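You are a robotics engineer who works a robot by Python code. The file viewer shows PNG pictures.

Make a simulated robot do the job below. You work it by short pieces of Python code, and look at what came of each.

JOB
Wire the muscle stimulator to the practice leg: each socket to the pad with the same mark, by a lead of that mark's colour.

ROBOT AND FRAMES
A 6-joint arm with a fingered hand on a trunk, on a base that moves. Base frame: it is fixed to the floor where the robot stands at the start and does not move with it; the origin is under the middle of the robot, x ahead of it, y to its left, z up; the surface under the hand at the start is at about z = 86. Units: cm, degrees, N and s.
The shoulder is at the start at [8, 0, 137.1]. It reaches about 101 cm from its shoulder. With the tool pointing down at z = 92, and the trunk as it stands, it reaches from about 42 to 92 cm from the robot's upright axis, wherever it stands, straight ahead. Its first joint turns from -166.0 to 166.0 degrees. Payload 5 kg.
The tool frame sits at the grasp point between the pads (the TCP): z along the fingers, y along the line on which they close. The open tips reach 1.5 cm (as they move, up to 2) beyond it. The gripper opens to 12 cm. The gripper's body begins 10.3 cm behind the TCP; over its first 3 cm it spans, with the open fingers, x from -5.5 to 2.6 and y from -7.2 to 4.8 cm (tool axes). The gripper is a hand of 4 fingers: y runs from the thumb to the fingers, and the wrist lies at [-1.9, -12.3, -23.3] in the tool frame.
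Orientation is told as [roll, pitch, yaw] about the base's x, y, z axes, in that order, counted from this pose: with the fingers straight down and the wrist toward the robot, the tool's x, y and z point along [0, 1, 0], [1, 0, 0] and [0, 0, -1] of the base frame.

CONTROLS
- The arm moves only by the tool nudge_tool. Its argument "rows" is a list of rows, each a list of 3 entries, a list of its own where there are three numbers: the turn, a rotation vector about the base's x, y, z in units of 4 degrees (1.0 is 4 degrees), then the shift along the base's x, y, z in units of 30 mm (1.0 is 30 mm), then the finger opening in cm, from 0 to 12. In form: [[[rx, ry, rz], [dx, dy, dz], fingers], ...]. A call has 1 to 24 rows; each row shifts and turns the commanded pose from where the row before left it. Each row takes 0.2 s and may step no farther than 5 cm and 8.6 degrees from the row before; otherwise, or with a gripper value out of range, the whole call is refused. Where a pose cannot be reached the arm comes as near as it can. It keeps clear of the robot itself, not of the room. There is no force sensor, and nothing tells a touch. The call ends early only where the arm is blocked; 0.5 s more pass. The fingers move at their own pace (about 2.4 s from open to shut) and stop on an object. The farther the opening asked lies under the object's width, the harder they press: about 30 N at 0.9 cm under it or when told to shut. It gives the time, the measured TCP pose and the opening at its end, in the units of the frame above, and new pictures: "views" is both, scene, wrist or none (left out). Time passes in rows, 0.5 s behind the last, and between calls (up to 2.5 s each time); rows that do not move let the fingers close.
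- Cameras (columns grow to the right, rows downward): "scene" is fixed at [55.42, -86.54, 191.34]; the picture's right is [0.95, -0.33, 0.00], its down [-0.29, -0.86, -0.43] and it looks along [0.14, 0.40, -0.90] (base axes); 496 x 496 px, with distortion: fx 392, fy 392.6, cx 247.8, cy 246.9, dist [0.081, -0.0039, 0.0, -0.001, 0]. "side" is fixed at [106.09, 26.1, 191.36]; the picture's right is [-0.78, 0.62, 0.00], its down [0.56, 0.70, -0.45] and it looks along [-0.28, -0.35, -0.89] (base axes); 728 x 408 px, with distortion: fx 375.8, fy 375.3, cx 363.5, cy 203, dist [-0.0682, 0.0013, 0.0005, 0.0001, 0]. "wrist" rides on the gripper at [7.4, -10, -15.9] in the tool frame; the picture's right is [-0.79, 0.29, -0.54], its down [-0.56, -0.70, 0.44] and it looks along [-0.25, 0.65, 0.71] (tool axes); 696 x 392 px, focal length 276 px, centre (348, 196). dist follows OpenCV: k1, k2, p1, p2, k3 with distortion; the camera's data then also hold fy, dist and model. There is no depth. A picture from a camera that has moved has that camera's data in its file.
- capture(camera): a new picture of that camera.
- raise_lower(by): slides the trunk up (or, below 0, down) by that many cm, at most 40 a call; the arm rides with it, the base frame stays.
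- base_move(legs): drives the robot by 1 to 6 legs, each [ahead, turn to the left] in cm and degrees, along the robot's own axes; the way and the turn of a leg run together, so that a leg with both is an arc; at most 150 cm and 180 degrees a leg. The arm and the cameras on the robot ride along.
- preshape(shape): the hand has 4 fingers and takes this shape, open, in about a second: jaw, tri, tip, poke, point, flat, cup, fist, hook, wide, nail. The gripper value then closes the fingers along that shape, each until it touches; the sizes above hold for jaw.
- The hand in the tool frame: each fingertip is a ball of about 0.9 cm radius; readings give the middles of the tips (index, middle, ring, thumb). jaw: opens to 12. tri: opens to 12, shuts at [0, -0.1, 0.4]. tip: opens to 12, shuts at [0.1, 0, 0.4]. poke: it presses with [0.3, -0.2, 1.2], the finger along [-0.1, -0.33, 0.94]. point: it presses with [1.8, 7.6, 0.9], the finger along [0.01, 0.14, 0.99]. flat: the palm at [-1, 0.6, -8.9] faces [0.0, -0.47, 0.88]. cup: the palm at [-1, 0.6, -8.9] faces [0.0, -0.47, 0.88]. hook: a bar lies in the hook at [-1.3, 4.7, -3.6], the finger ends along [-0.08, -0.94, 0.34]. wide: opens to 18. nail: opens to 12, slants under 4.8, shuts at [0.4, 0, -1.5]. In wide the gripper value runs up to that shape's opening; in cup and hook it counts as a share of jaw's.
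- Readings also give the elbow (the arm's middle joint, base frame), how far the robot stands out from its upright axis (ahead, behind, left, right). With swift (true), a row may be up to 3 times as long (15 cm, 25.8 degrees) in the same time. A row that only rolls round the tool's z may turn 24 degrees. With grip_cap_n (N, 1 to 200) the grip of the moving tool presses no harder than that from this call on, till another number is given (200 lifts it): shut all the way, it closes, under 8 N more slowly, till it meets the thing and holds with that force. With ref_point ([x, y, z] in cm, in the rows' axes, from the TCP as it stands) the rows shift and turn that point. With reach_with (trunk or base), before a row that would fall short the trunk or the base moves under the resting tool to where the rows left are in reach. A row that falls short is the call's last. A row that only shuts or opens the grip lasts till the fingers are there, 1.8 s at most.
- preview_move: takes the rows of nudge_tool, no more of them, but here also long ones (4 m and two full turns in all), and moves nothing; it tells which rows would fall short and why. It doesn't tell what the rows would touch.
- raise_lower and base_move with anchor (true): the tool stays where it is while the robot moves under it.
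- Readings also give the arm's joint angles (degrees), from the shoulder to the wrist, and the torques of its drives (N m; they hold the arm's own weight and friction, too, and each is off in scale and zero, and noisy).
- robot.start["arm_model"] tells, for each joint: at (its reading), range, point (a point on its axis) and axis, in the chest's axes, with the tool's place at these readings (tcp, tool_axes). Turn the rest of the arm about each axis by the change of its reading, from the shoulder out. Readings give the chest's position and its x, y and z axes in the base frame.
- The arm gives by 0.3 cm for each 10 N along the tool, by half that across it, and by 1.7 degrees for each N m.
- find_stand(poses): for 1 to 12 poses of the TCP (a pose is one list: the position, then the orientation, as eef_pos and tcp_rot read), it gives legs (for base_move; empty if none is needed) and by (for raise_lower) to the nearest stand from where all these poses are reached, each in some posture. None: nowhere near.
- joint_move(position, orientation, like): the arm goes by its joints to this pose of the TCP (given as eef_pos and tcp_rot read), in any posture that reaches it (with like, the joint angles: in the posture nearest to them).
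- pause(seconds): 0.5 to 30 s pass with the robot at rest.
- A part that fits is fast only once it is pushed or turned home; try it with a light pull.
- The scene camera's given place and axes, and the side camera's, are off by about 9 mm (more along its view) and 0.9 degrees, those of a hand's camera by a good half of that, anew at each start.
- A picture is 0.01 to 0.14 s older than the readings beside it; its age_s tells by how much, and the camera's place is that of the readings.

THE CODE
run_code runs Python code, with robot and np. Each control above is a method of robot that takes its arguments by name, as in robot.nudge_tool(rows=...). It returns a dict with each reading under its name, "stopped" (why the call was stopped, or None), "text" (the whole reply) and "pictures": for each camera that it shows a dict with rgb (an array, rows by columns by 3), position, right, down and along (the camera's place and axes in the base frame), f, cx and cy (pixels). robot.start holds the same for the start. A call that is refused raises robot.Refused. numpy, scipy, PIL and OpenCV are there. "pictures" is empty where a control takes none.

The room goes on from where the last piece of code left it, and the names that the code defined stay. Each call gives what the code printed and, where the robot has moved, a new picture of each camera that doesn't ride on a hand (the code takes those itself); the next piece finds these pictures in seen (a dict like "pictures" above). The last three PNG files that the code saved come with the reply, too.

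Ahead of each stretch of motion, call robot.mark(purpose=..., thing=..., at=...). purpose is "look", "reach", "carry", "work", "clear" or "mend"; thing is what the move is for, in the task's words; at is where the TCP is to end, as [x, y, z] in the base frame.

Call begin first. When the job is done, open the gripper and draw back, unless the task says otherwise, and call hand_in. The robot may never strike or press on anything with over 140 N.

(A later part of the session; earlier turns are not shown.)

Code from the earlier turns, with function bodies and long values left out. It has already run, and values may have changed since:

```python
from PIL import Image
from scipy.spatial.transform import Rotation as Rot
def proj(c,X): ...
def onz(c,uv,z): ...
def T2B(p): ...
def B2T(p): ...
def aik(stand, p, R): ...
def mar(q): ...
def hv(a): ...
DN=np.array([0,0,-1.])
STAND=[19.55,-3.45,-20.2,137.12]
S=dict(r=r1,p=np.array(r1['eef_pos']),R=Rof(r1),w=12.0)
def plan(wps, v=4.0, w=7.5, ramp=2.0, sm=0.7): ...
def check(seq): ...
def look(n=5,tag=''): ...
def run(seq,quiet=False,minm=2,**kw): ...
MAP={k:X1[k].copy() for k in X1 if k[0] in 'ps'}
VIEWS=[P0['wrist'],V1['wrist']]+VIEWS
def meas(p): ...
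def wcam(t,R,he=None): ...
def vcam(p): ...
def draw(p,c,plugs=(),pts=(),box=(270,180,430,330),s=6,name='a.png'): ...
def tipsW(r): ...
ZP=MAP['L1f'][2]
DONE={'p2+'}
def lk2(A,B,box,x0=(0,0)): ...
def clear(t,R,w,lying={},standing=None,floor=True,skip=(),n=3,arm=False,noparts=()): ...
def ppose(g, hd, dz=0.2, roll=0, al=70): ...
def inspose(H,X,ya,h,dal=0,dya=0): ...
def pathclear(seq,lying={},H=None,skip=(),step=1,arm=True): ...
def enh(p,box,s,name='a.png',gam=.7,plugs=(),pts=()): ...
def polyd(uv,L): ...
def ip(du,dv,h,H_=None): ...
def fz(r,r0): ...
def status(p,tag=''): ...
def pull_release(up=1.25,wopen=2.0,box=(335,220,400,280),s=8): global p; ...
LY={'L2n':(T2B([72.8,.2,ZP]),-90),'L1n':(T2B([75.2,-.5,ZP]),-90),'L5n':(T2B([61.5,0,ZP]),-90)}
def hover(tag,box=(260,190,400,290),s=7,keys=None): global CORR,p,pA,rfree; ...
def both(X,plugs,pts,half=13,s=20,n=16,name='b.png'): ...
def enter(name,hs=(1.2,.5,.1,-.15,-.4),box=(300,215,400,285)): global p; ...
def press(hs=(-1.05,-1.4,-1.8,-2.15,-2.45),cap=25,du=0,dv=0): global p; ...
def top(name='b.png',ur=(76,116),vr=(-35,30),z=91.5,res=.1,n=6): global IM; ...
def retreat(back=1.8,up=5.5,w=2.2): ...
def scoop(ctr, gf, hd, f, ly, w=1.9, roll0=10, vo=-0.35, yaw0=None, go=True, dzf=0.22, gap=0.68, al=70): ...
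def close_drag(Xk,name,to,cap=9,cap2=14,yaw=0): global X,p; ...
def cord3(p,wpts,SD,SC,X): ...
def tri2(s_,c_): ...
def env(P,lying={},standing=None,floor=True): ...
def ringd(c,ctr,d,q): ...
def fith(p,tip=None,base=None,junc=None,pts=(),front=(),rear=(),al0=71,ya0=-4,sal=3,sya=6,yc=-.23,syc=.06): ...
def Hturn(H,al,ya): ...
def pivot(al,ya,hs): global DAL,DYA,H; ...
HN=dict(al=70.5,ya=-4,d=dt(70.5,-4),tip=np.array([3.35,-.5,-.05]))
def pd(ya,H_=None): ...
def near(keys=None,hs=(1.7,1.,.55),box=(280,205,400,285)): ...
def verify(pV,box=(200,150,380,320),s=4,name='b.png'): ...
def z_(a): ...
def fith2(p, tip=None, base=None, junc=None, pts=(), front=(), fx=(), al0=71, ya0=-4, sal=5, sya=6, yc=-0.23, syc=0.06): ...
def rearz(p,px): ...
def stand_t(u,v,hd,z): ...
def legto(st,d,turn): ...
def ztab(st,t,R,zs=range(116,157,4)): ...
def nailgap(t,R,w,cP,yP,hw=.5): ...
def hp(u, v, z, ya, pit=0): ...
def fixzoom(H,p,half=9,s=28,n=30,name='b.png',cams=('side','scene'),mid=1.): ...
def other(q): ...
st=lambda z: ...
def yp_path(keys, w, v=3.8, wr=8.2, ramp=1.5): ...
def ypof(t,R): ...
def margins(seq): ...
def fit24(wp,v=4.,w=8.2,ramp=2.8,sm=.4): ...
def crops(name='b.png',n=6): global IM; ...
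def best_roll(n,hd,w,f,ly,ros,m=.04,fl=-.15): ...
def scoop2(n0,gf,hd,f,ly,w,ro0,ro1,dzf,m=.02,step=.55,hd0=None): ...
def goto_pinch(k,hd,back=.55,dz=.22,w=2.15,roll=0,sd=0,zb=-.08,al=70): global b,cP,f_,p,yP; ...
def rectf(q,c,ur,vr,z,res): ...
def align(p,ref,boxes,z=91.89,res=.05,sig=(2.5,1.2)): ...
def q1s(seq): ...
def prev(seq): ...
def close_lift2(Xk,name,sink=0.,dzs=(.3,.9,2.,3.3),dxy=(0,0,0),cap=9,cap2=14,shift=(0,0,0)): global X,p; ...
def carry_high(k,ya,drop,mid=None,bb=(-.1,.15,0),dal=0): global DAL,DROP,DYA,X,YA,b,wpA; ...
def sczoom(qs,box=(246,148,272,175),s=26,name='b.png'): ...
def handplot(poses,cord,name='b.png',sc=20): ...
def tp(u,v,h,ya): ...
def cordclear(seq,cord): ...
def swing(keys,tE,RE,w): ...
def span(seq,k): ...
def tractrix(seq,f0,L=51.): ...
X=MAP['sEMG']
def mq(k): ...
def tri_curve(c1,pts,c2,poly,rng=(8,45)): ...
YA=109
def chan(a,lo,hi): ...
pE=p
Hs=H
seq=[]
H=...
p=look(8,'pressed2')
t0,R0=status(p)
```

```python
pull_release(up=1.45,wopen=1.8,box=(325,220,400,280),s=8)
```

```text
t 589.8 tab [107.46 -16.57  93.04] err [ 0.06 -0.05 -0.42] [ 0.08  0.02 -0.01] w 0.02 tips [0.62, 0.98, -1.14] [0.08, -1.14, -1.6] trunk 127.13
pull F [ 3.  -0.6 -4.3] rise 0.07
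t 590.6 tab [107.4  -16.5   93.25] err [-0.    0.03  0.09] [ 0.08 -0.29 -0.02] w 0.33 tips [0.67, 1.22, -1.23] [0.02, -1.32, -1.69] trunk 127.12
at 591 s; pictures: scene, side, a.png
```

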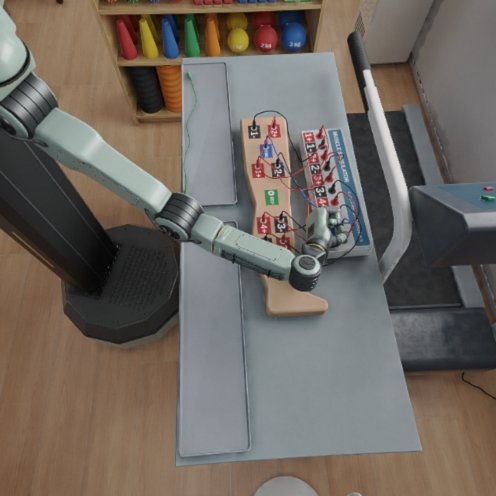

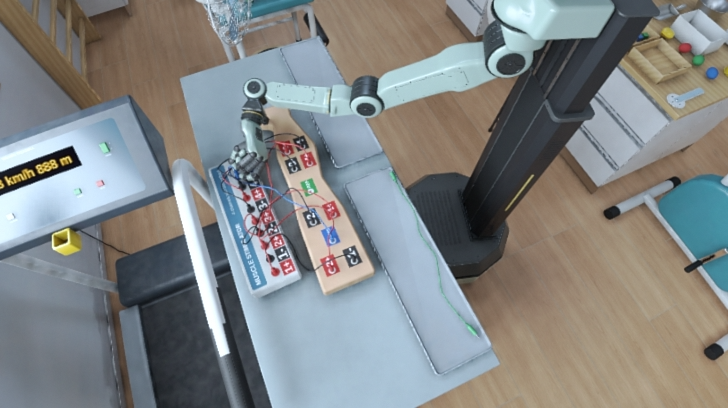

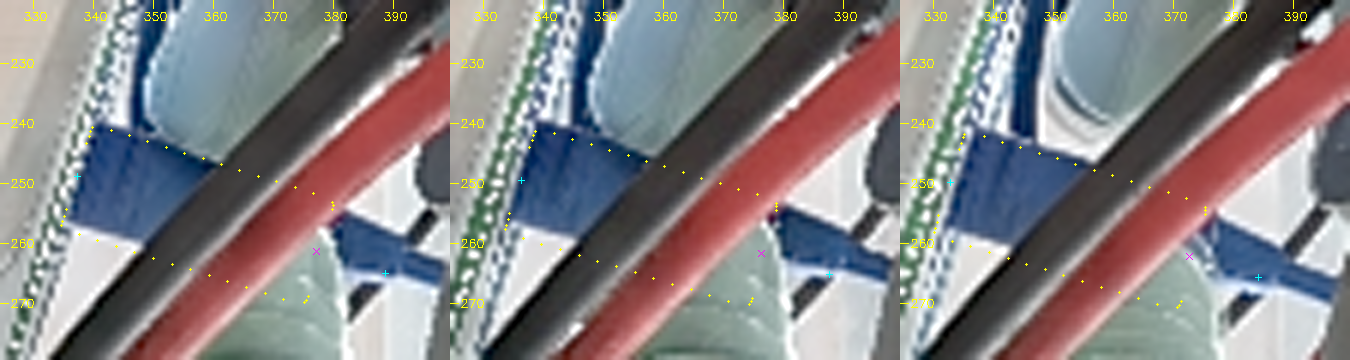

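```python
DONE.add('sEMG')
p0=S['p'].copy(); R=S['R']; f0=hv(YA-90)
wp=[(p0+[0,0,.9]-.7*f0,R,1.9,.35),(p0+[0,0,2.6]-1.8*f0,R,2.0,.5),(p0+[0,0,5.5]-2.6*f0,R,2.15,.7)]
seq=[(p0,R,1.9)]+[(a,R_,max(w_,1.9)) for a,R_,w_ in plan(wp,v=2.2,ramp=1,sm=.3)]; print(len(seq),check(seq),[clear(*s_,LY,n=1,arm=True)[0] for s_ in seq])
robot.mark(purpose='clear',thing='blue lead plug in socket EMG',at=[float(x) for x in wp[-1][0]+[0,0,20]])
r=run(seq); pV3=look(4,'after sEMG'); verify(pV3,box=(120,60,420,340),s=4,name='a.png'); crops('b.png')
st0=STAND[3]; cL,yL=LY['L5f']
for tr in (138,142,146,150,156):
    STAND[3]=tr; o=[]
    for nm_,(t,R_) in (('scoop',ppose(cL,100,.8,-12)),('pinch',ppose(cL+T2B([3.5,0,0]),100,.25,0)),('high',hp(70,50,132,20,70)),('high0',hp(70,50,132,20,20)),('overpad',hp(88,-3.4,126,60,20)),('pad60',inspose(HN,MAP['pREF'],60,-1.5)),('pad75',inspose(HN,MAP['pREF'],75,-1.5)),('pick2',ppose(T2B([68,24,ZP]),122,.25,0,65))):
        q=aik(STAND,t,R_); o.append((nm_,None if q is None else (int(q[1]),int(q[4]),int(mar(q)))))
    print(tr,o)
STAND[3]=142
for ya in (45,55,62,70,78,86,95):
    t,R_=inspose(HN,MAP['pREF'],ya,-1.9); print(ya,clear(t,R_,2.,LY,arm=True,n=5,floor=True))
STAND[3]=st0
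```

```text
8 (8, 'margin', np.float64(15.0), 'min|q6|', 90, 'maxstep', 3) [(0.3, 'leg', 'cam'), (0.49, 'leg', 'cam'), (0.76, 'sEMG', 'th1'), (1.18, 'sEMG', 'th1'), (1.92, 'sEMG', 'th1'), (2.76, 'sEMG', 'idx1'), (3.73, 'sEMG', 'idx1'), (4.13, 'sEMG', 'idx1')]
t 592.8 tab [104.91 -17.42  98.69] err [-0.03 -0.05  0.03] [-0.11 -0.36 -0.02] w 2.11 tips [0.42, 1.97, -1.44] [0.25, -2.09, -1.7] trunk 127.12
138 [('scoop', (17, -83, 31)), ('pinch', (15, -71, 43)), ('high', (62, -126, -11)), ('high0', (65, -114, 0)), ('overpad', (36, -110, 4)), ('pad60', (-8, -30, 34)), ('pad75', (-5, -47, 37)), ('pick2', (-5, -79, 29))]
142 [('scoop', (16, -76, 38)), ('pinch', (14, -65, 49)), ('high', (57, -124, -9)), ('high0', (61, -113, 1)), ('overpad', (30, -104, 10)), ('pad60', (-8, -24, 41)), ('pad75', (-5, -44, 32)), ('pick2', (-7, -73, 34))]
146 [('scoop', (15, -70, 44)), ('pinch', (13, -59, 55)), ('high', (52, -121, -6)), ('high0', (58, -112, 2)), ('overpad', (24, -98, 12)), ('pad60', (-8, -19, 48)), ('pad75', (-5, -41, 23)), ('pick2', (-7, -67, 41))]
150 [('scoop', (15, -63, 51)), ('pinch', (14, -52, 62)), ('high', (47, -118, -3)), ('high0', (54, -111, 3)), ('overpad', (18, -91, 13)), ('pad60', (-7, -15, 30)), ('pad75', (-4, -39, 13)), ('pick2', (-7, -61, 47))]
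156 [('scoop', (17, -53, 61)), ('pinch', (16, -42, 59)), ('high', (41, -112, 2)), ('high0', (50, -109, 5)), ('overpad', (11, -81, 17)), ('pad60', (-4, -14, -5)), ('pad75', (-1, -38, -4)), ('pick2', (-5, -53, 59))]
45 [(0.16, 'p1+', 'palm'), (0.52, 'leg', 'th1'), (1.69, 'table', 'cam'), (2.51, 'p2-', 'idx3'), (3.92, 'rimL', 'cam')]
55 [(0.52, 'leg', 'th1'), (0.99, 'p1+', 'palm'), (1.22, 'rimL', 'cam'), (1.69, 'table', 'cam'), (2.65, 'p2-', 'idx2')]
62 [(0.52, 'leg', 'th1'), (0.98, 'rimL', 'cam'), (1.83, 'table', 'cam'), (1.84, 'p1+', 'palm'), (2.93, 'p2-', 'idx2')]
70 [(0.52, 'leg', 'th1'), (2.0, 'rimR', 'cam'), (2.23, 'table', 'cam'), (2.34, 'p1+', 'idx3'), (2.79, 'rimL', 'cam')]
78 [(0.52, 'leg', 'th1'), (0.86, 'rimR', 'cam'), (1.69, 'table', 'cam'), (2.64, 'p1+', 'idx3'), (3.67, 'p4+', 'th2')]
86 [(0.52, 'leg', 'th1'), (1.69, 'table', 'cam'), (1.86, 'rimR', 'cam'), (2.75, 'p1+', 'idx2'), (3.0, 'p4+', 'th2')]
95 [(0.52, 'leg', 'th1'), (1.69, 'table', 'cam'), (2.34, 'p4+', 'th2'), (3.02, 'p1+', 'idx2'), (4.01, 'rimR', 'cam')]
at 593 s; pictures: scene, side, a.png, b.png
```

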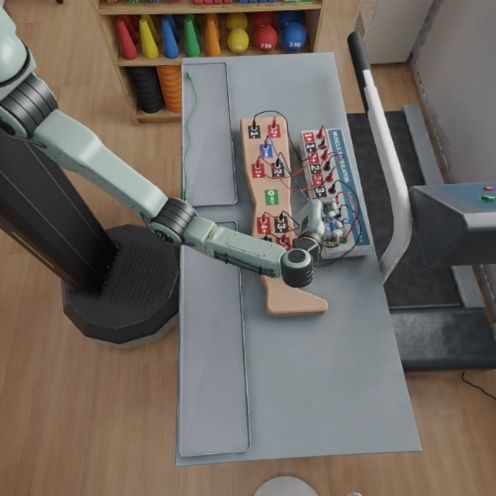

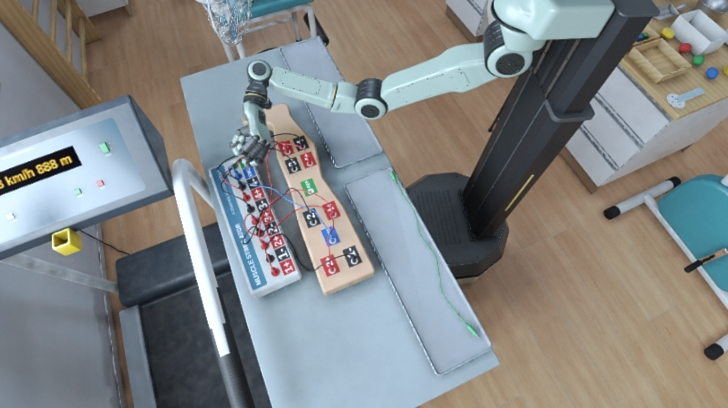

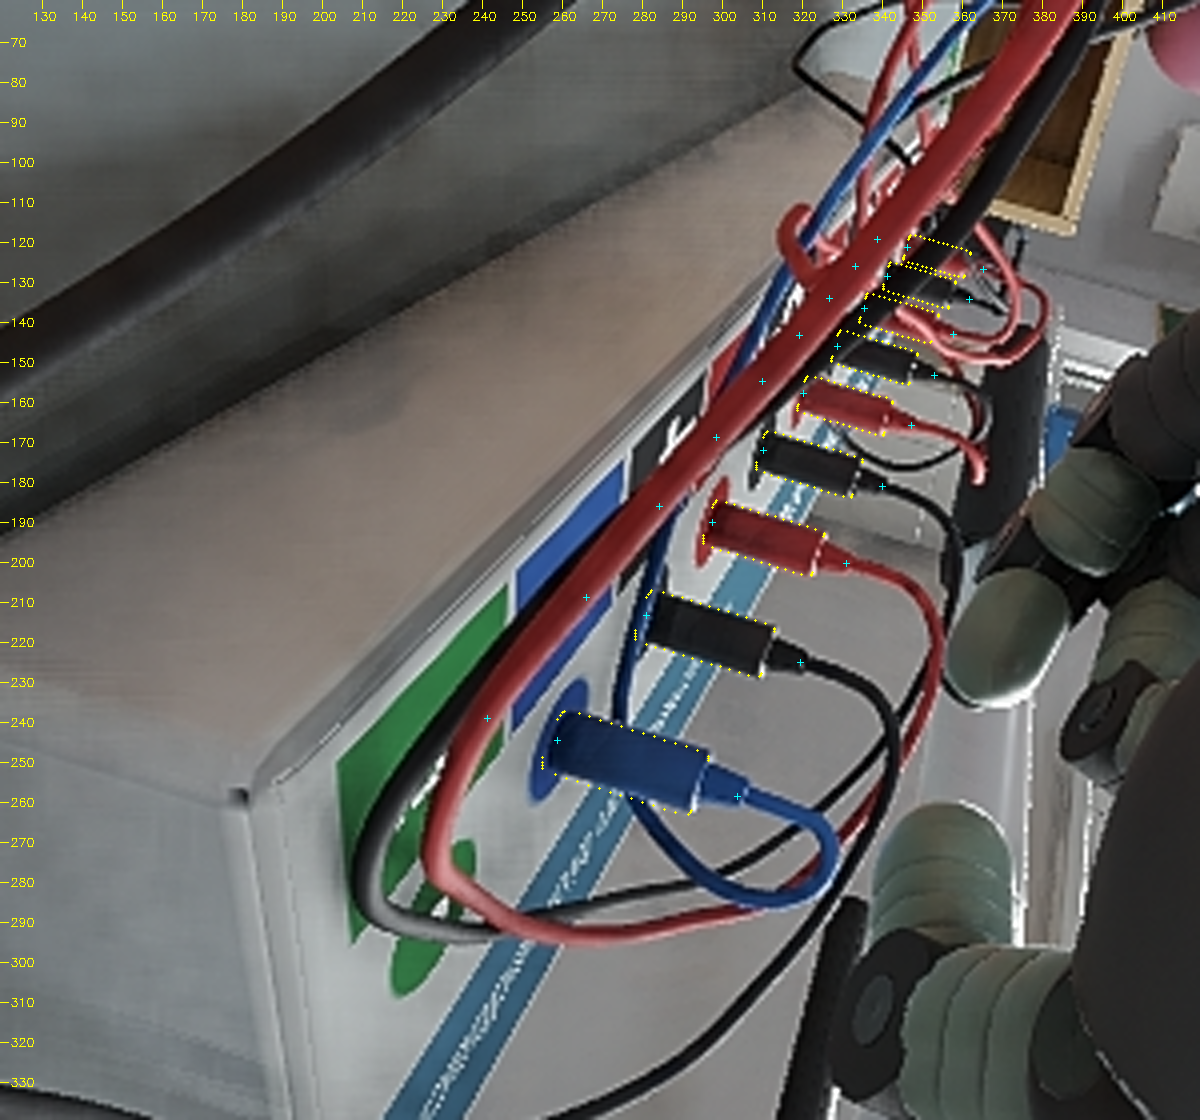

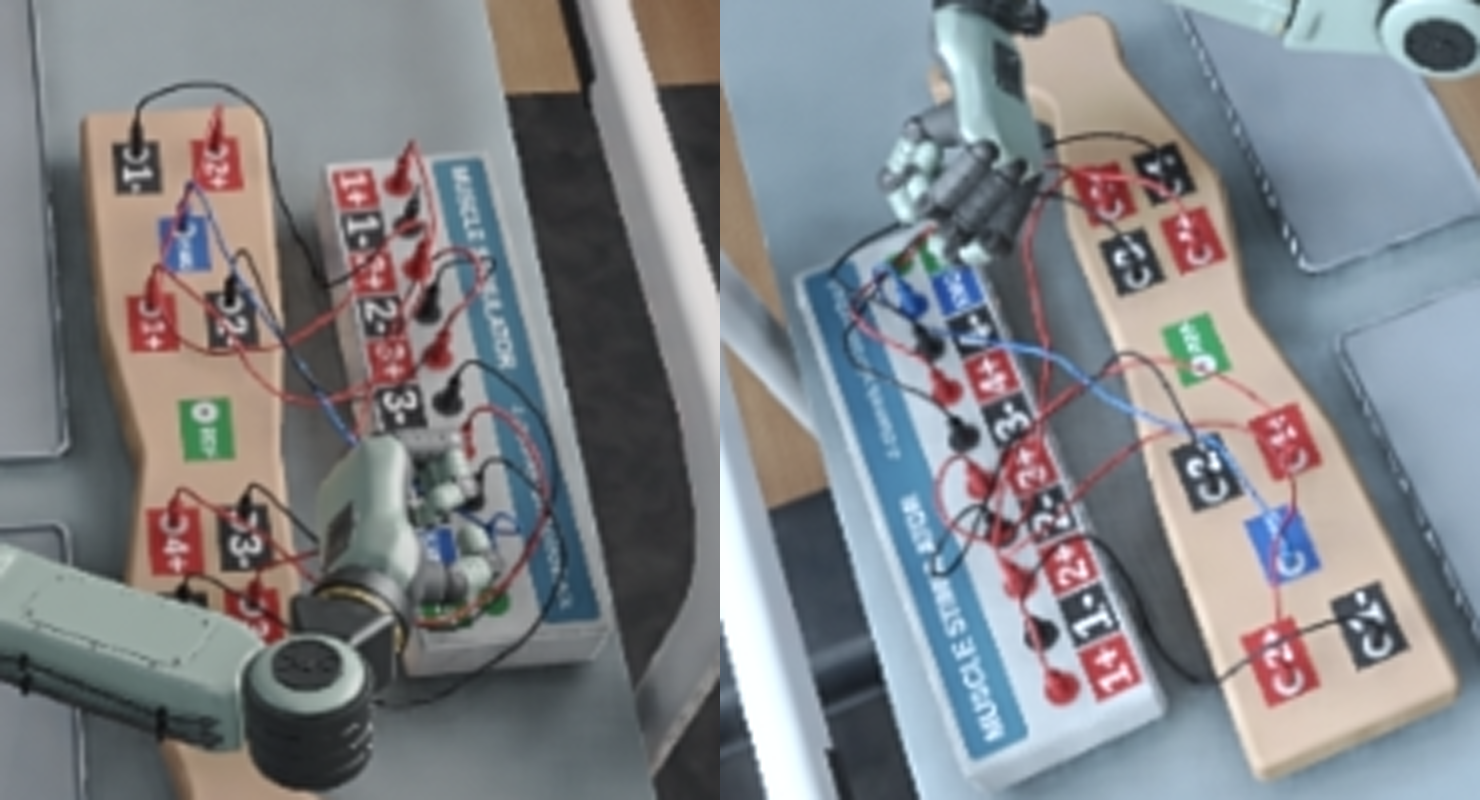

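```python
vT=[v for v in VIEWS if v.get('tag')=='tight'][-1]; vM=[v for v in VIEWS if v.get('tag')=='mid2'][-1]
cT=wcam(*meas(vT)); cM=wcam(*meas(vM)); h2=lambda a:np.array(a,float)/2-.25
redT=h2([(420,0),(418,120),(395,170),(370,240),(358,320),(360,400),(378,470),(410,515),(460,543),(520,553),(580,542),(630,525)])
blkT=h2([(485,95),(470,170),(435,270),(400,350),(380,410),(376,470),(390,525),(420,548),(480,556),(540,548),(600,528)])
redM=h2([(152,0),(155,200),(148,350),(118,480),(80,560),(40,640),(25,700),(35,738),(80,740),(140,730),(200,695),(260,678),(330,655),(420,610),(490,560),(522,490)])
blkM=h2([(205,125),(270,160),(293,230),(283,330),(250,420),(215,500),(190,555),(130,620),(85,670),(65,710),(80,738),(120,742),(180,718),(240,685),(320,640),(400,595),(480,545)])
print('red'); [print(x) for x in tri_curve(cT,redT,cM,redM,(8,40))]
print('blk'); [print(x) for x in tri_curve(cT,blkT,cM,blkM,(8,40))]
r3T=h2([(330,100),(370,140),(405,190),(450,255),(490,298),(540,288),(590,272)]); r3M=h2([(0,430),(80,465),(150,492),(215,495),(260,470),(310,410),(360,345),(420,270)])
print('3+'); [print(x) for x in tri_curve(cT,r3T,cM,r3M,(8,40))]
print(np.round(ypof(S['p'],S['R']),1))
st0=STAND[3]
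for k in ((99,-22.3,91.5,85,50),(99,-22.3,91.5,70,50),(99,-22.3,91.5,90,35),(104,-20,104,80,50),(105.5,-14.5,104,80,50),(101,-12,96,80,50)):
    o=[]
    for tr in (127,134,140,146,152):
        STAND[3]=tr; q=aik(STAND,*hp(*k)); o.append(None if q is None else (int(mar(q)),int(q[4]),int(q[2])))
    STAND[3]=st0; print(k,o,clear(*hp(*k),3.5,LY,n=3,arm=True))
```

```text
red
[[87.4, -14.2, 96.5], [87.4, -14.1, 96.4], [87.3, -14.0, 96.3]]
[[91.8, -22.3, 101.5], [91.1, -17.5, 97.1], [91.1, -17.4, 96.9]]
[[92.4, -20.3, 98.0]]
[[93.9, -21.8, 97.4]]
[]
[[98.3, -23.0, 94.6], [98.5, -22.6, 93.9], [98.5, -22.5, 93.8]]
[[100.9, -23.3, 93.6], [103.0, -20.4, 88.7], [103.0, -20.4, 88.5]]
[[103.4, -22.9, 93.0]]
[[106.4, -21.4, 92.3]]
[[108.6, -19.8, 93.2]]
[[110.0, -17.7, 94.7]]
[[111.1, -15.3, 96.0]]
blk
[[91.7, -21.2, 102.7]]
[[93.0, -17.3, 97.9], [93.0, -17.2, 97.9], [92.8, -9.6, 91.4]]
[[95.1, -22.2, 99.6], [95.4, -20.0, 97.2]]
[[96.9, -22.9, 97.5], [97.4, -21.5, 95.6]]
[[98.8, -22.9, 95.0], [99.0, -22.5, 94.5]]
[]
[[103.5, -23.2, 92.1], [105.0, -21.8, 89.3], [105.0, -21.7, 89.3]]
[[105.2, -22.8, 92.2], [108.7, -19.6, 86.2]]
[[107.6, -21.0, 92.3]]
[[109.6, -18.5, 93.0]]
[[111.0, -15.7, 94.3]]
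3+
[]
[[91.4, -19.9, 97.2]]
[[92.9, -19.6, 97.2]]
[[95.3, -18.6, 96.7]]
[[97.6, -16.3, 95.2]]
[[98.9, -11.4, 93.9]]
[]
[103.5 -18.   99.  109.3   6.1]
(99, -22.3, 91.5, 85, 50) [(13, -101, 56), (20, -94, 48), (28, -86, 35), None, None] [(0.54, 'stim', 'idx1'), (3.96, 'sEMG', 'ring'), (4.33, 'table', 'idx1')]
(99, -22.3, 91.5, 70, 50) [(18, -96, 69), (26, -88, 62), (33, -81, 54), (39, -73, 41), None] [(-0.53, 'stim', 'idx1'), (3.73, 'leg', 'th2'), (4.11, 'sEMG', 'ring')]
(99, -22.3, 91.5, 90, 35) [(17, -97, 65), (23, -91, 58), (29, -85, 47), (27, -76, 29), None] [(0.84, 'stim', 'idx1'), (3.12, 'p3+', 'palm'), (3.64, 'leg', 'thenar')]
(104, -20, 104, 80, 50) [(12, -102, 53), (18, -96, 51), (23, -91, 46), (30, -84, 37), None] [(7.79, 'sEMG', 'idx1'), (8.75, 's4-', 'idx1'), (10.58, 's4+', 'idx1')]
(105.5, -14.5, 104, 80, 50) [(14, -100, 57), (19, -95, 54), (25, -89, 49), (31, -83, 41), (23, -73, 25)] [(7.63, 's4-', 'idx1'), (7.73, 'sEMG', 'th1'), (8.11, 's4+', 'idx1')]
(101, -12, 96, 80, 50) [(14, -100, 72), (20, -94, 67), (26, -88, 60), (33, -81, 51), (34, -71, 36)] [(3.12, 'stim', 'idx1'), (3.5, 's4+', 'idx1'), (3.68, 's4-', 'ring')]
at 593 s; pictures: none, as the robot has not moved
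```

```python
tH,RH=hp(99,-22.9,97.3,88,52)
seq,kw=swing([(102,-19.5,100.3,101,22),(100,-22,99.5,92,43)],tH,RH,3.6)
print(check(seq),pathclear(seq,LY),kw); tx=prev(seq); print(tx); print(clear(*hp(99,-22.9,92.6,88,52),3.6,LY,arm=True,n=4))
robot.mark(purpose='reach',thing='cords of leads 3- and 4+ lying over socket REF',at=[float(x) for x in hp(99,-22.9,92.6,88,52)[0]])
if 'every row' in tx and check(seq)[2]>=5:
    r=run(seq,minm=5,**kw)
    p=look(3,'over cords'); p['pose']=meas(p)
    cs=[T2B(x) for x in [(93.9,-21.8,97.4),(98.3,-23,94.6),(100.9,-23.3,93.6),(103.4,-22.9,93),(95.3,-20.6,97.6),(98.8,-22.9,95),(103.5,-23.2,92.1)]]
    draw(p,vcam(p),[],cs,(150,60,520,392),3); crops('b.png')
```

```text
rows 9 max deg, cm [8.2 1.5]
(9, 'margin', np.float64(7.7), 'min|q6|', 96, 'maxstep', 8) ((4.64, 'sEMG', 'th1'), 0) {}
every row is in reach
fingertips at the last pose, as now bent (base frame): [[90.4, -45.9, 97.2], [89.6, -48.3, 101.6], [91.1, -49.4, 103.2], [89.0, -49.7, 97.3]]
[(0.89, 'stim', 'idx1'), (4.37, 'sEMG', 'ring'), (5.31, 'leg', 'idx1'), (5.43, 'table', 'idx1')]
t 595.2 tab [ 99.79 -22.88  95.9 ] err [-0.08 -0.04 -0.01] [ 0.02 -0.17  0.25] w 3.59 tips [0.32, 2.65, -1.55] [0.35, -2.82, -1.76] trunk 127.12
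at 595 s; pictures: scene, side, a.png, b.png
```

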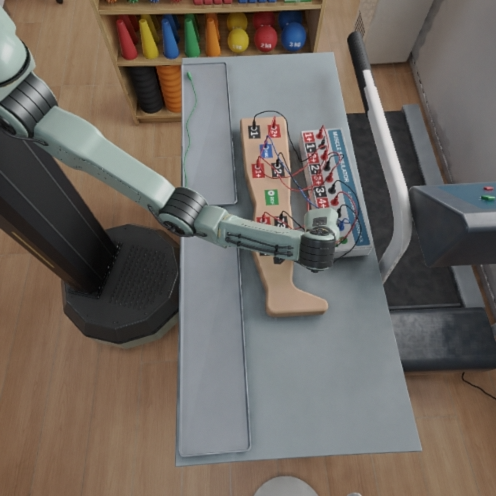

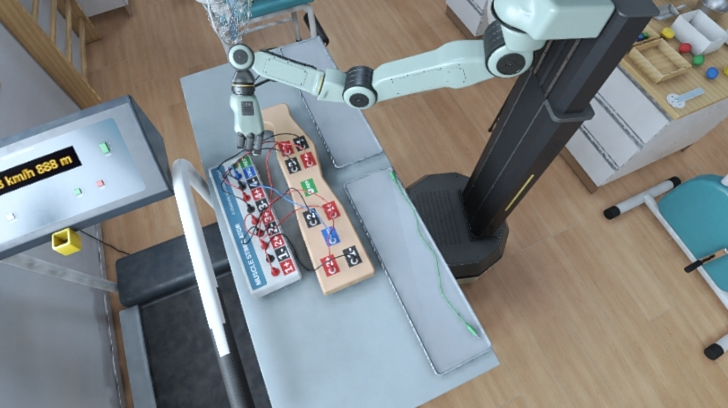

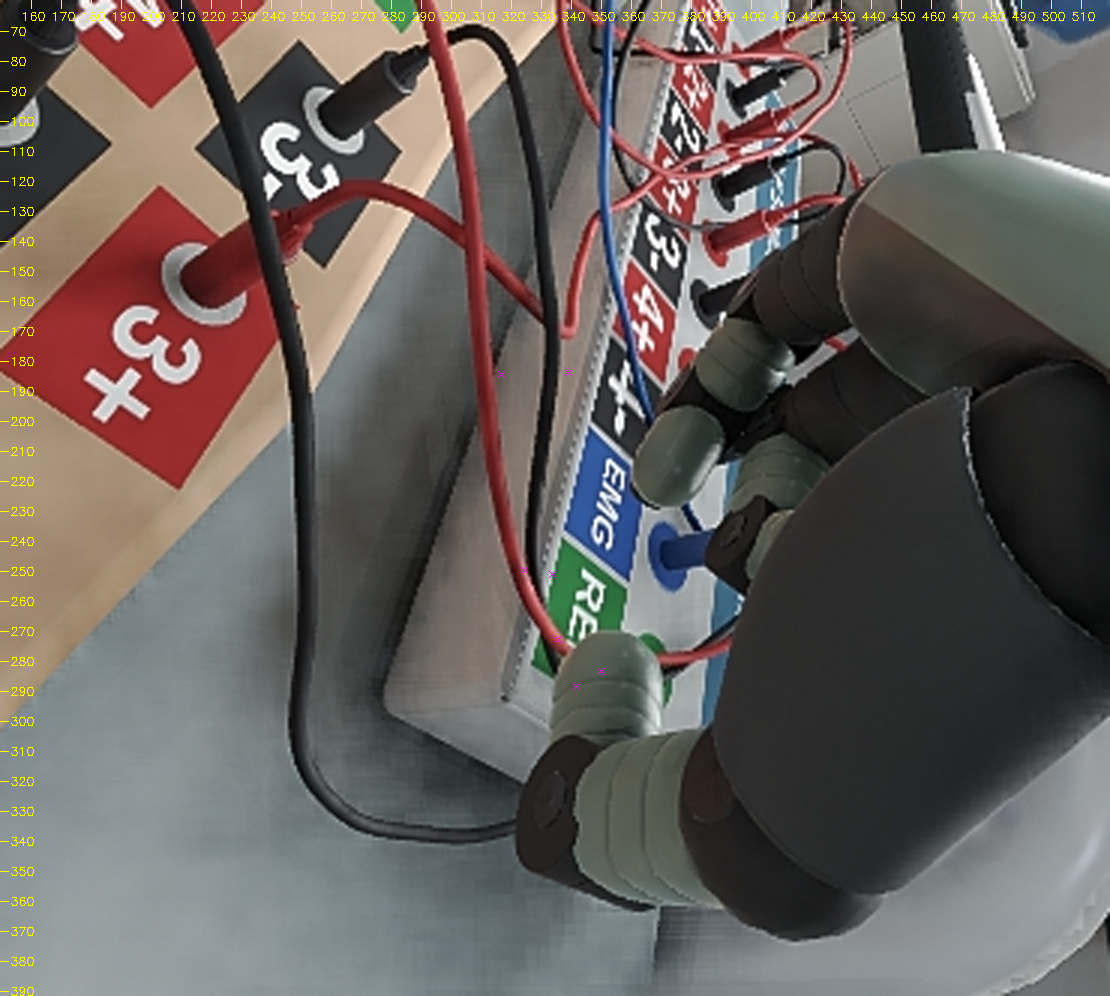

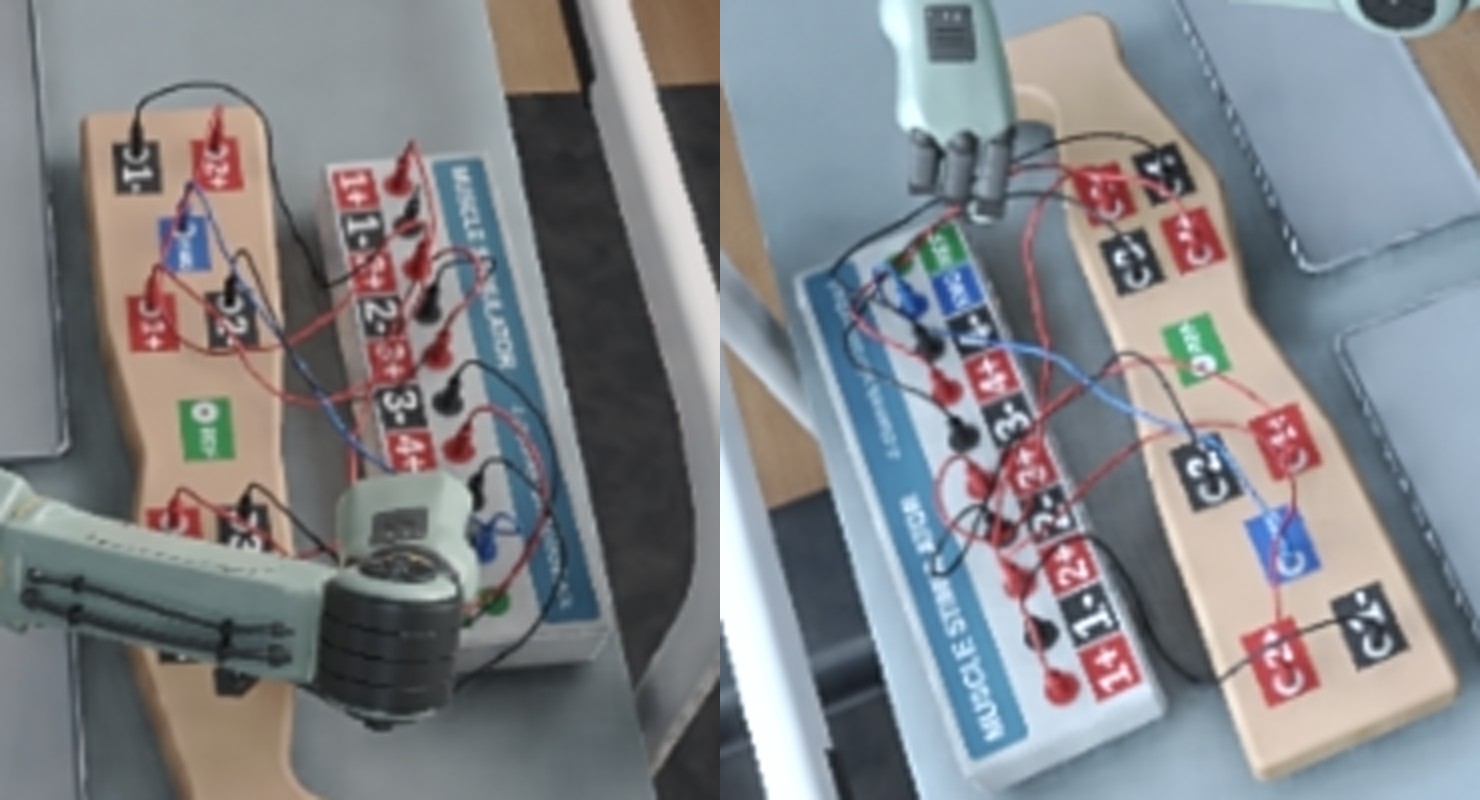

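```python
cN_=vcam(p); f3=lambda a:np.array(a,float)/3+[150,60]-.33
redN=f3([(425,0),(455,100),(475,230),(482,350),(495,480),(515,560),(540,620),(570,655)]); blkN=f3([(490,32),(520,90),(540,200),(553,350),(545,450),(533,530),(540,600),(555,670)])
c3=wcam(*meas(pV3)); f4=lambda a:np.array(a,float)/4+[120,60]-.375
red3=f4([(1060,0),(960,160),(820,320),(660,490),(540,630),(470,740),(437,830),(440,880),(500,920),(620,938)]); blk3=f4([(1105,0),(1040,110),(960,215),(830,335),(700,450),(560,590),(440,700),(380,800),(365,870),(400,920),(500,935),(620,905)])
for nm_,a_,o1,o2,o3 in (('red',redN,redM,redT,red3),('blk',blkN,blkM,blkT,blk3)):
    print(nm_)
    Ds=[(c_,np.vstack([np.linspace(x,y,40) for x,y in zip(o[:-1],o[1:])])) for c_,o in ((cM,o1),(cT,o2),(c3,o3))]
    for uv in a_[2:]:
        d_=onz(cN_,[uv],cN_['t'][2]-1)[0]-cN_['t']; d_/=np.linalg.norm(d_); Pp=cN_['t']+np.outer(np.arange(8,32,.05),d_)
        e=np.array([np.linalg.norm(proj(c_,Pp)[:,None]-D[None],axis=2).min(1) for c_,D in Ds]); i=(e[0]**2+e[1]**2+.1*e[2]**2).argmin(); print(B2T(Pp[i]).round(1),e[:,i].round(1))
print(tipsW(p['r']))
```

```text
red
[ 92.3 -18.9  97. ] [ 5.1  4.1 13.6]
[ 93.8 -21.   96.7] [12.   0.7 10. ]
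[ 96.4 -21.8  94.9] [ 5.1  2.3 16.7]
[ 98.2 -22.8  94.4] [0.3 0.8 7.5]
[ 99.9 -23.3  93.8] [0.5 3.5 1.1]
[101.8 -23.2  93.2] [0.2 2.5 0.3]
blk
[ 93.3 -16.9  97.3] [5.6 0.7 6.2]
[ 95.5 -19.4  96.6] [7.2 1.  0.6]
[ 96.7 -21.1  95.9] [3.8 2.  4.6]
[ 98.3 -21.9  94.6] [5.7 2.8 1.6]
[100.3 -22.5  93.3] [2.9 0.1 1.4]
[102.9 -23.   91.7] [0.2 2.8 7.4]
[[ 99.22 -20.23  97.38]
 [ 98.66 -25.68  97.33]]
at 595 s; pictures: none, as the robot has not moved
```

```python
tG,Rg=hp(98.9,-22.7,92.4,88,52)
seq=plan([(tG,Rg,3.4)],v=2.2,ramp=1.2)+[(tG,Rg,0.)]*3
r=run(seq,grip_cap_n=8)
p=look(3,'ring'); p['pose']=meas(p); draw(p,vcam(p),[],[],(230,100,480,330),4)
```

```text
t 598.7 tab [ 99.77 -22.68  91.07] err [-0.01 -0.04  0.06] [ 0.02 -0.17  0.25] w 0.0 tips [0.63, 0.62, -1.31] [0.25, -0.8, -1.51] trunk 127.12
at 599 s; pictures: scene, side, a.png
```

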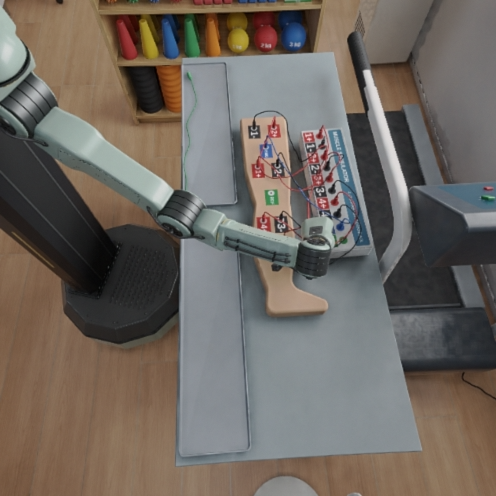

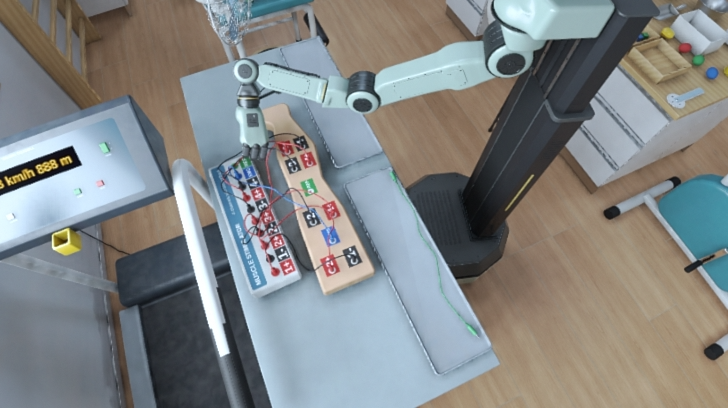

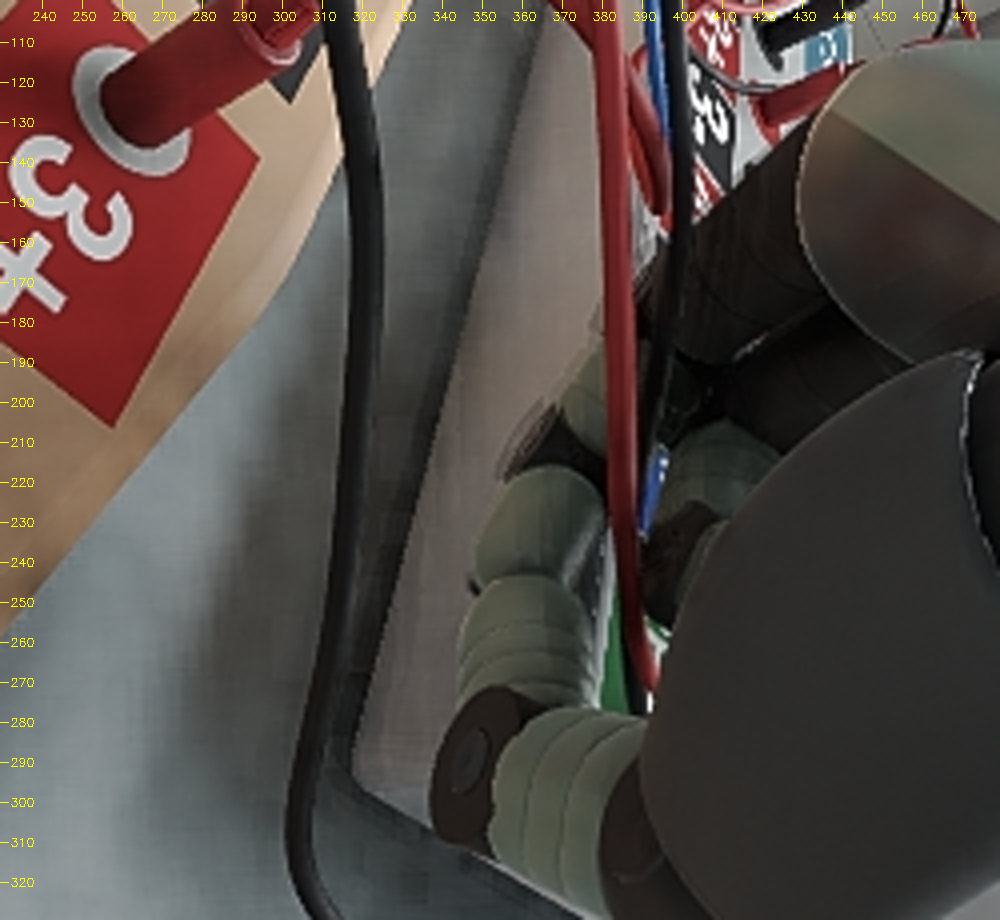

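```python
seq,kw=swing([(99.3,-22.7,96,87,50),(101.3,-22,100.5,85,46),(104,-19.5,102.7,84,43)],*hp(105,-14,102.5,84,43),0.)
seq=plan([(a,R_,0.) for a,R_,_ in seq],v=2.4,ramp=2,sm=.3)
print(check(seq),pathclear(seq,LY),kw); tx=prev(seq); print(tx)
robot.mark(purpose='carry',thing='cords of leads 3- and 4+, off socket REF',at=[float(x) for x in hp(100.5,-11.5,96,84,45)[0]])
if 'every row' in tx and check(seq)[2]>=5:
    r=run(seq,minm=5)
    p=look(3,'cords up'); Image.fromarray(p['rgb']).resize((1392,784),Image.LANCZOS).save('a.png'); crops('b.png')
```

```text
rows 8 max deg, cm [3.4 3.8]
(10, 'margin', np.float64(10.2), 'min|q6|', 99, 'maxstep', 3) ((1.25, 'stim', 'idx1'), 0) {}
every row is in reach
fingertips at the last pose, as now bent (base frame): [[97.9, -40.1, 102.3], [96.5, -40.8, 107.8], [97.8, -41.8, 109.5], [97.6, -41.5, 102.6]]
t 603.6 tab [106.18 -14.15 101.19] err [ 0.1  -0.13 -0.07] [0.08 0.02 0.13] w 0.0 tips [0.52, 0.49, -1.54] [0.26, -0.77, -1.61] trunk 127.12
at 604 s; pictures: scene, side, a.png, b.png
```

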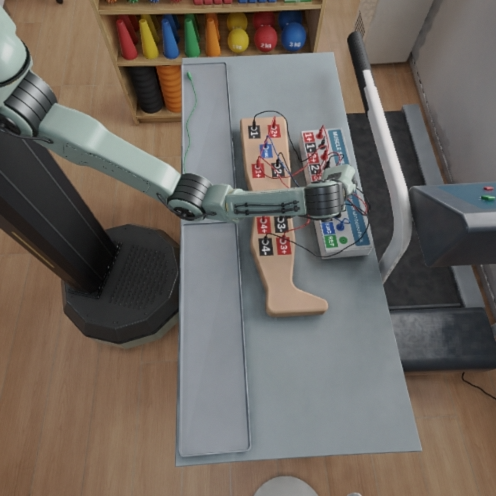

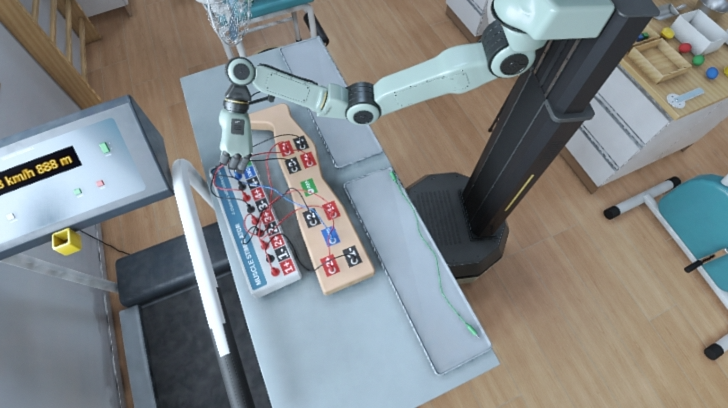

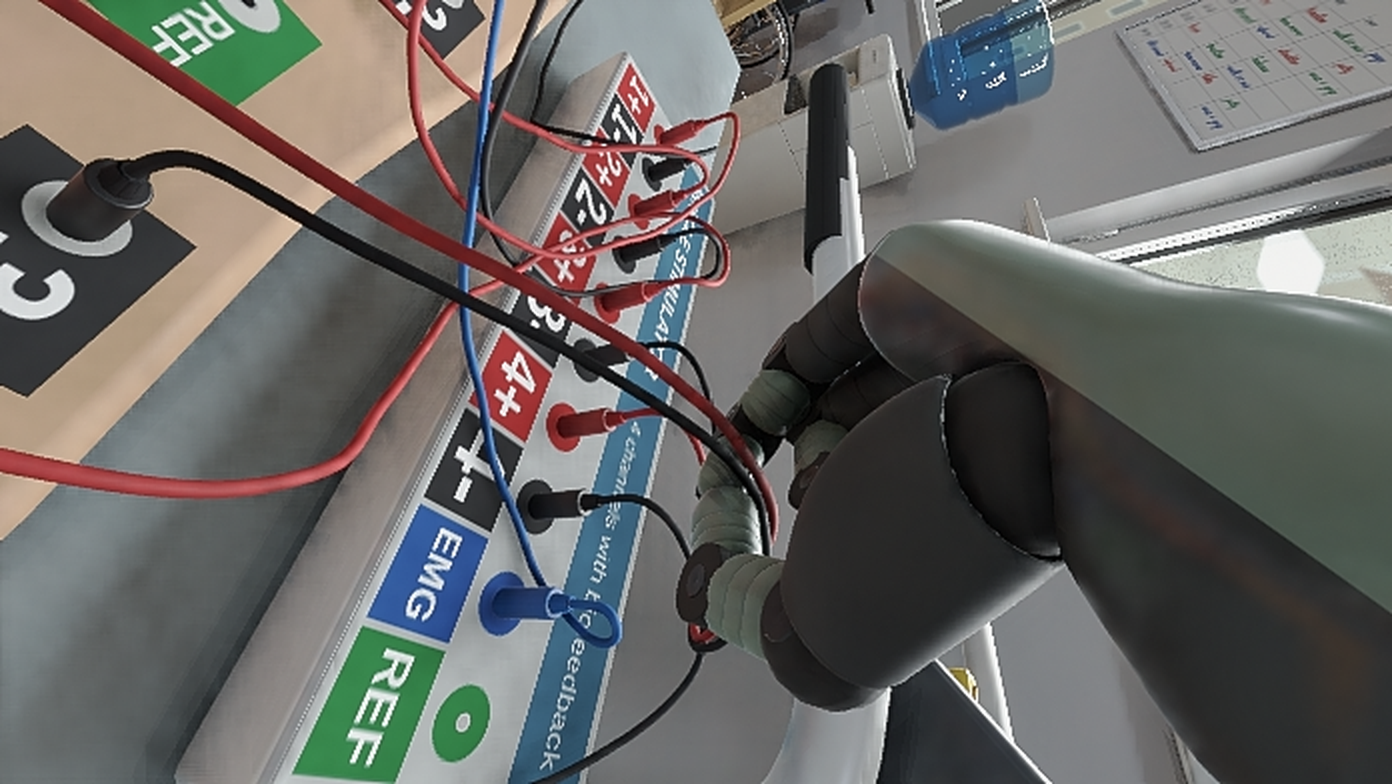

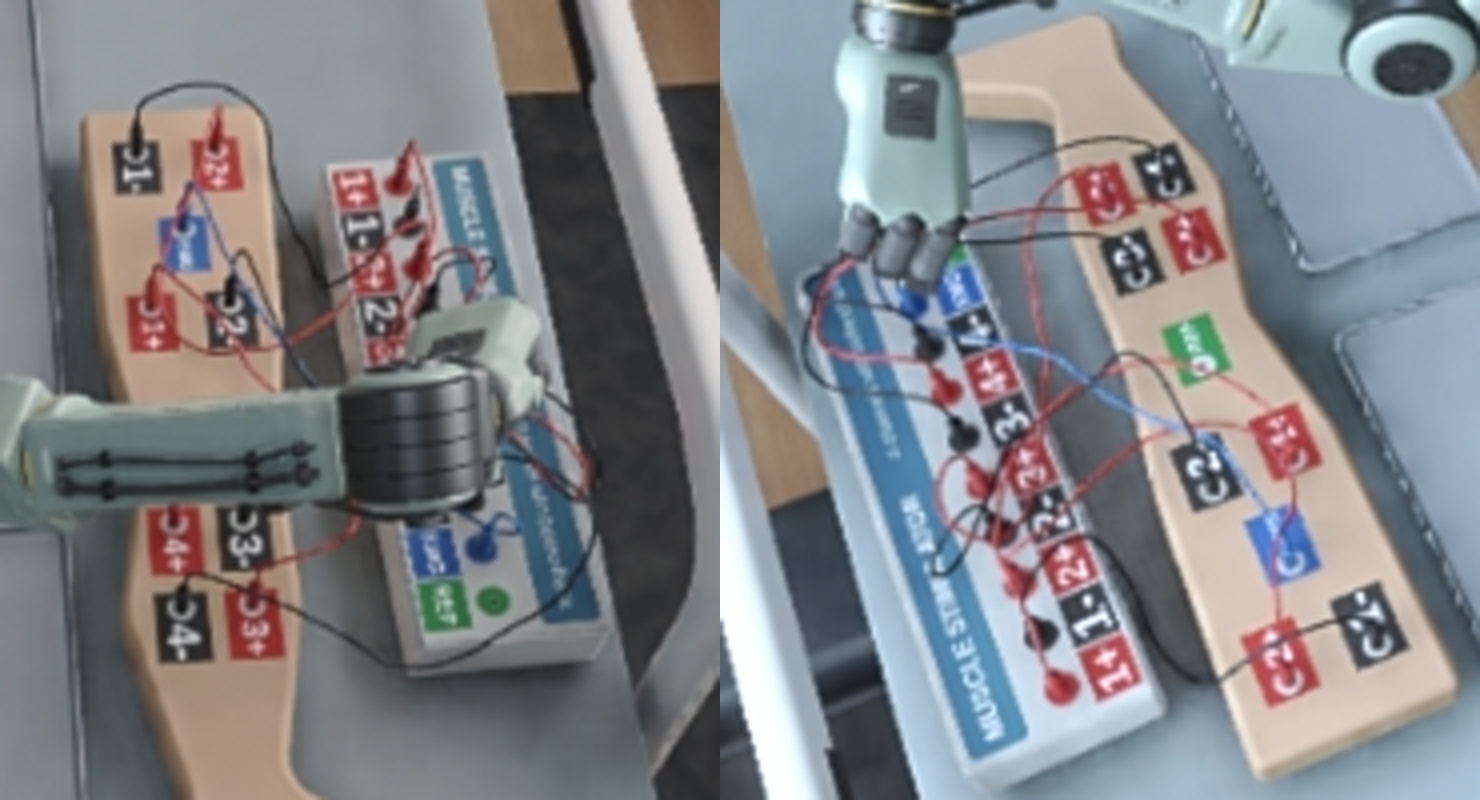

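```python
seq,kw=swing([(103.6,-12.6,101,84,43),(101.3,-12.2,97.8,84,43)],*hp(99.8,-12.4,95.4,84,43),0.)
seq=plan([(a,R_,0.) for a,R_,_ in seq],v=2.2,ramp=1.5,sm=.3)
print(check(seq),pathclear(seq,LY),clear(*seq[-1][:2],3,LY,n=4))
r=run(seq,minm=5)
p=look(3,'cords down'); Image.fromarray(p['rgb']).resize((1392,784),Image.LANCZOS).save('a.png'); crops('b.png')
```

```text
rows 6 max deg, cm [0.  2.5]
(6, 'margin', np.float64(14.9), 'min|q6|', 99, 'maxstep', 4) ((2.51, 'stim', 'idx1'), 5) [(2.55, 'stim', 'idx1'), (4.38, 's4+', 'ring'), (4.5, 's4-', 'ring'), (5.8, 's3-', 'idx2')]
t 605.0 tab [100.89 -12.47  94.27] err [ 0.   -0.05  0.11] [ 0.16 -0.1   0.23] w 0.0 tips [0.52, 0.49, -1.54] [0.26, -0.77, -1.61] trunk 127.12
at 608 s; pictures: scene, side, a.png, b.png
```

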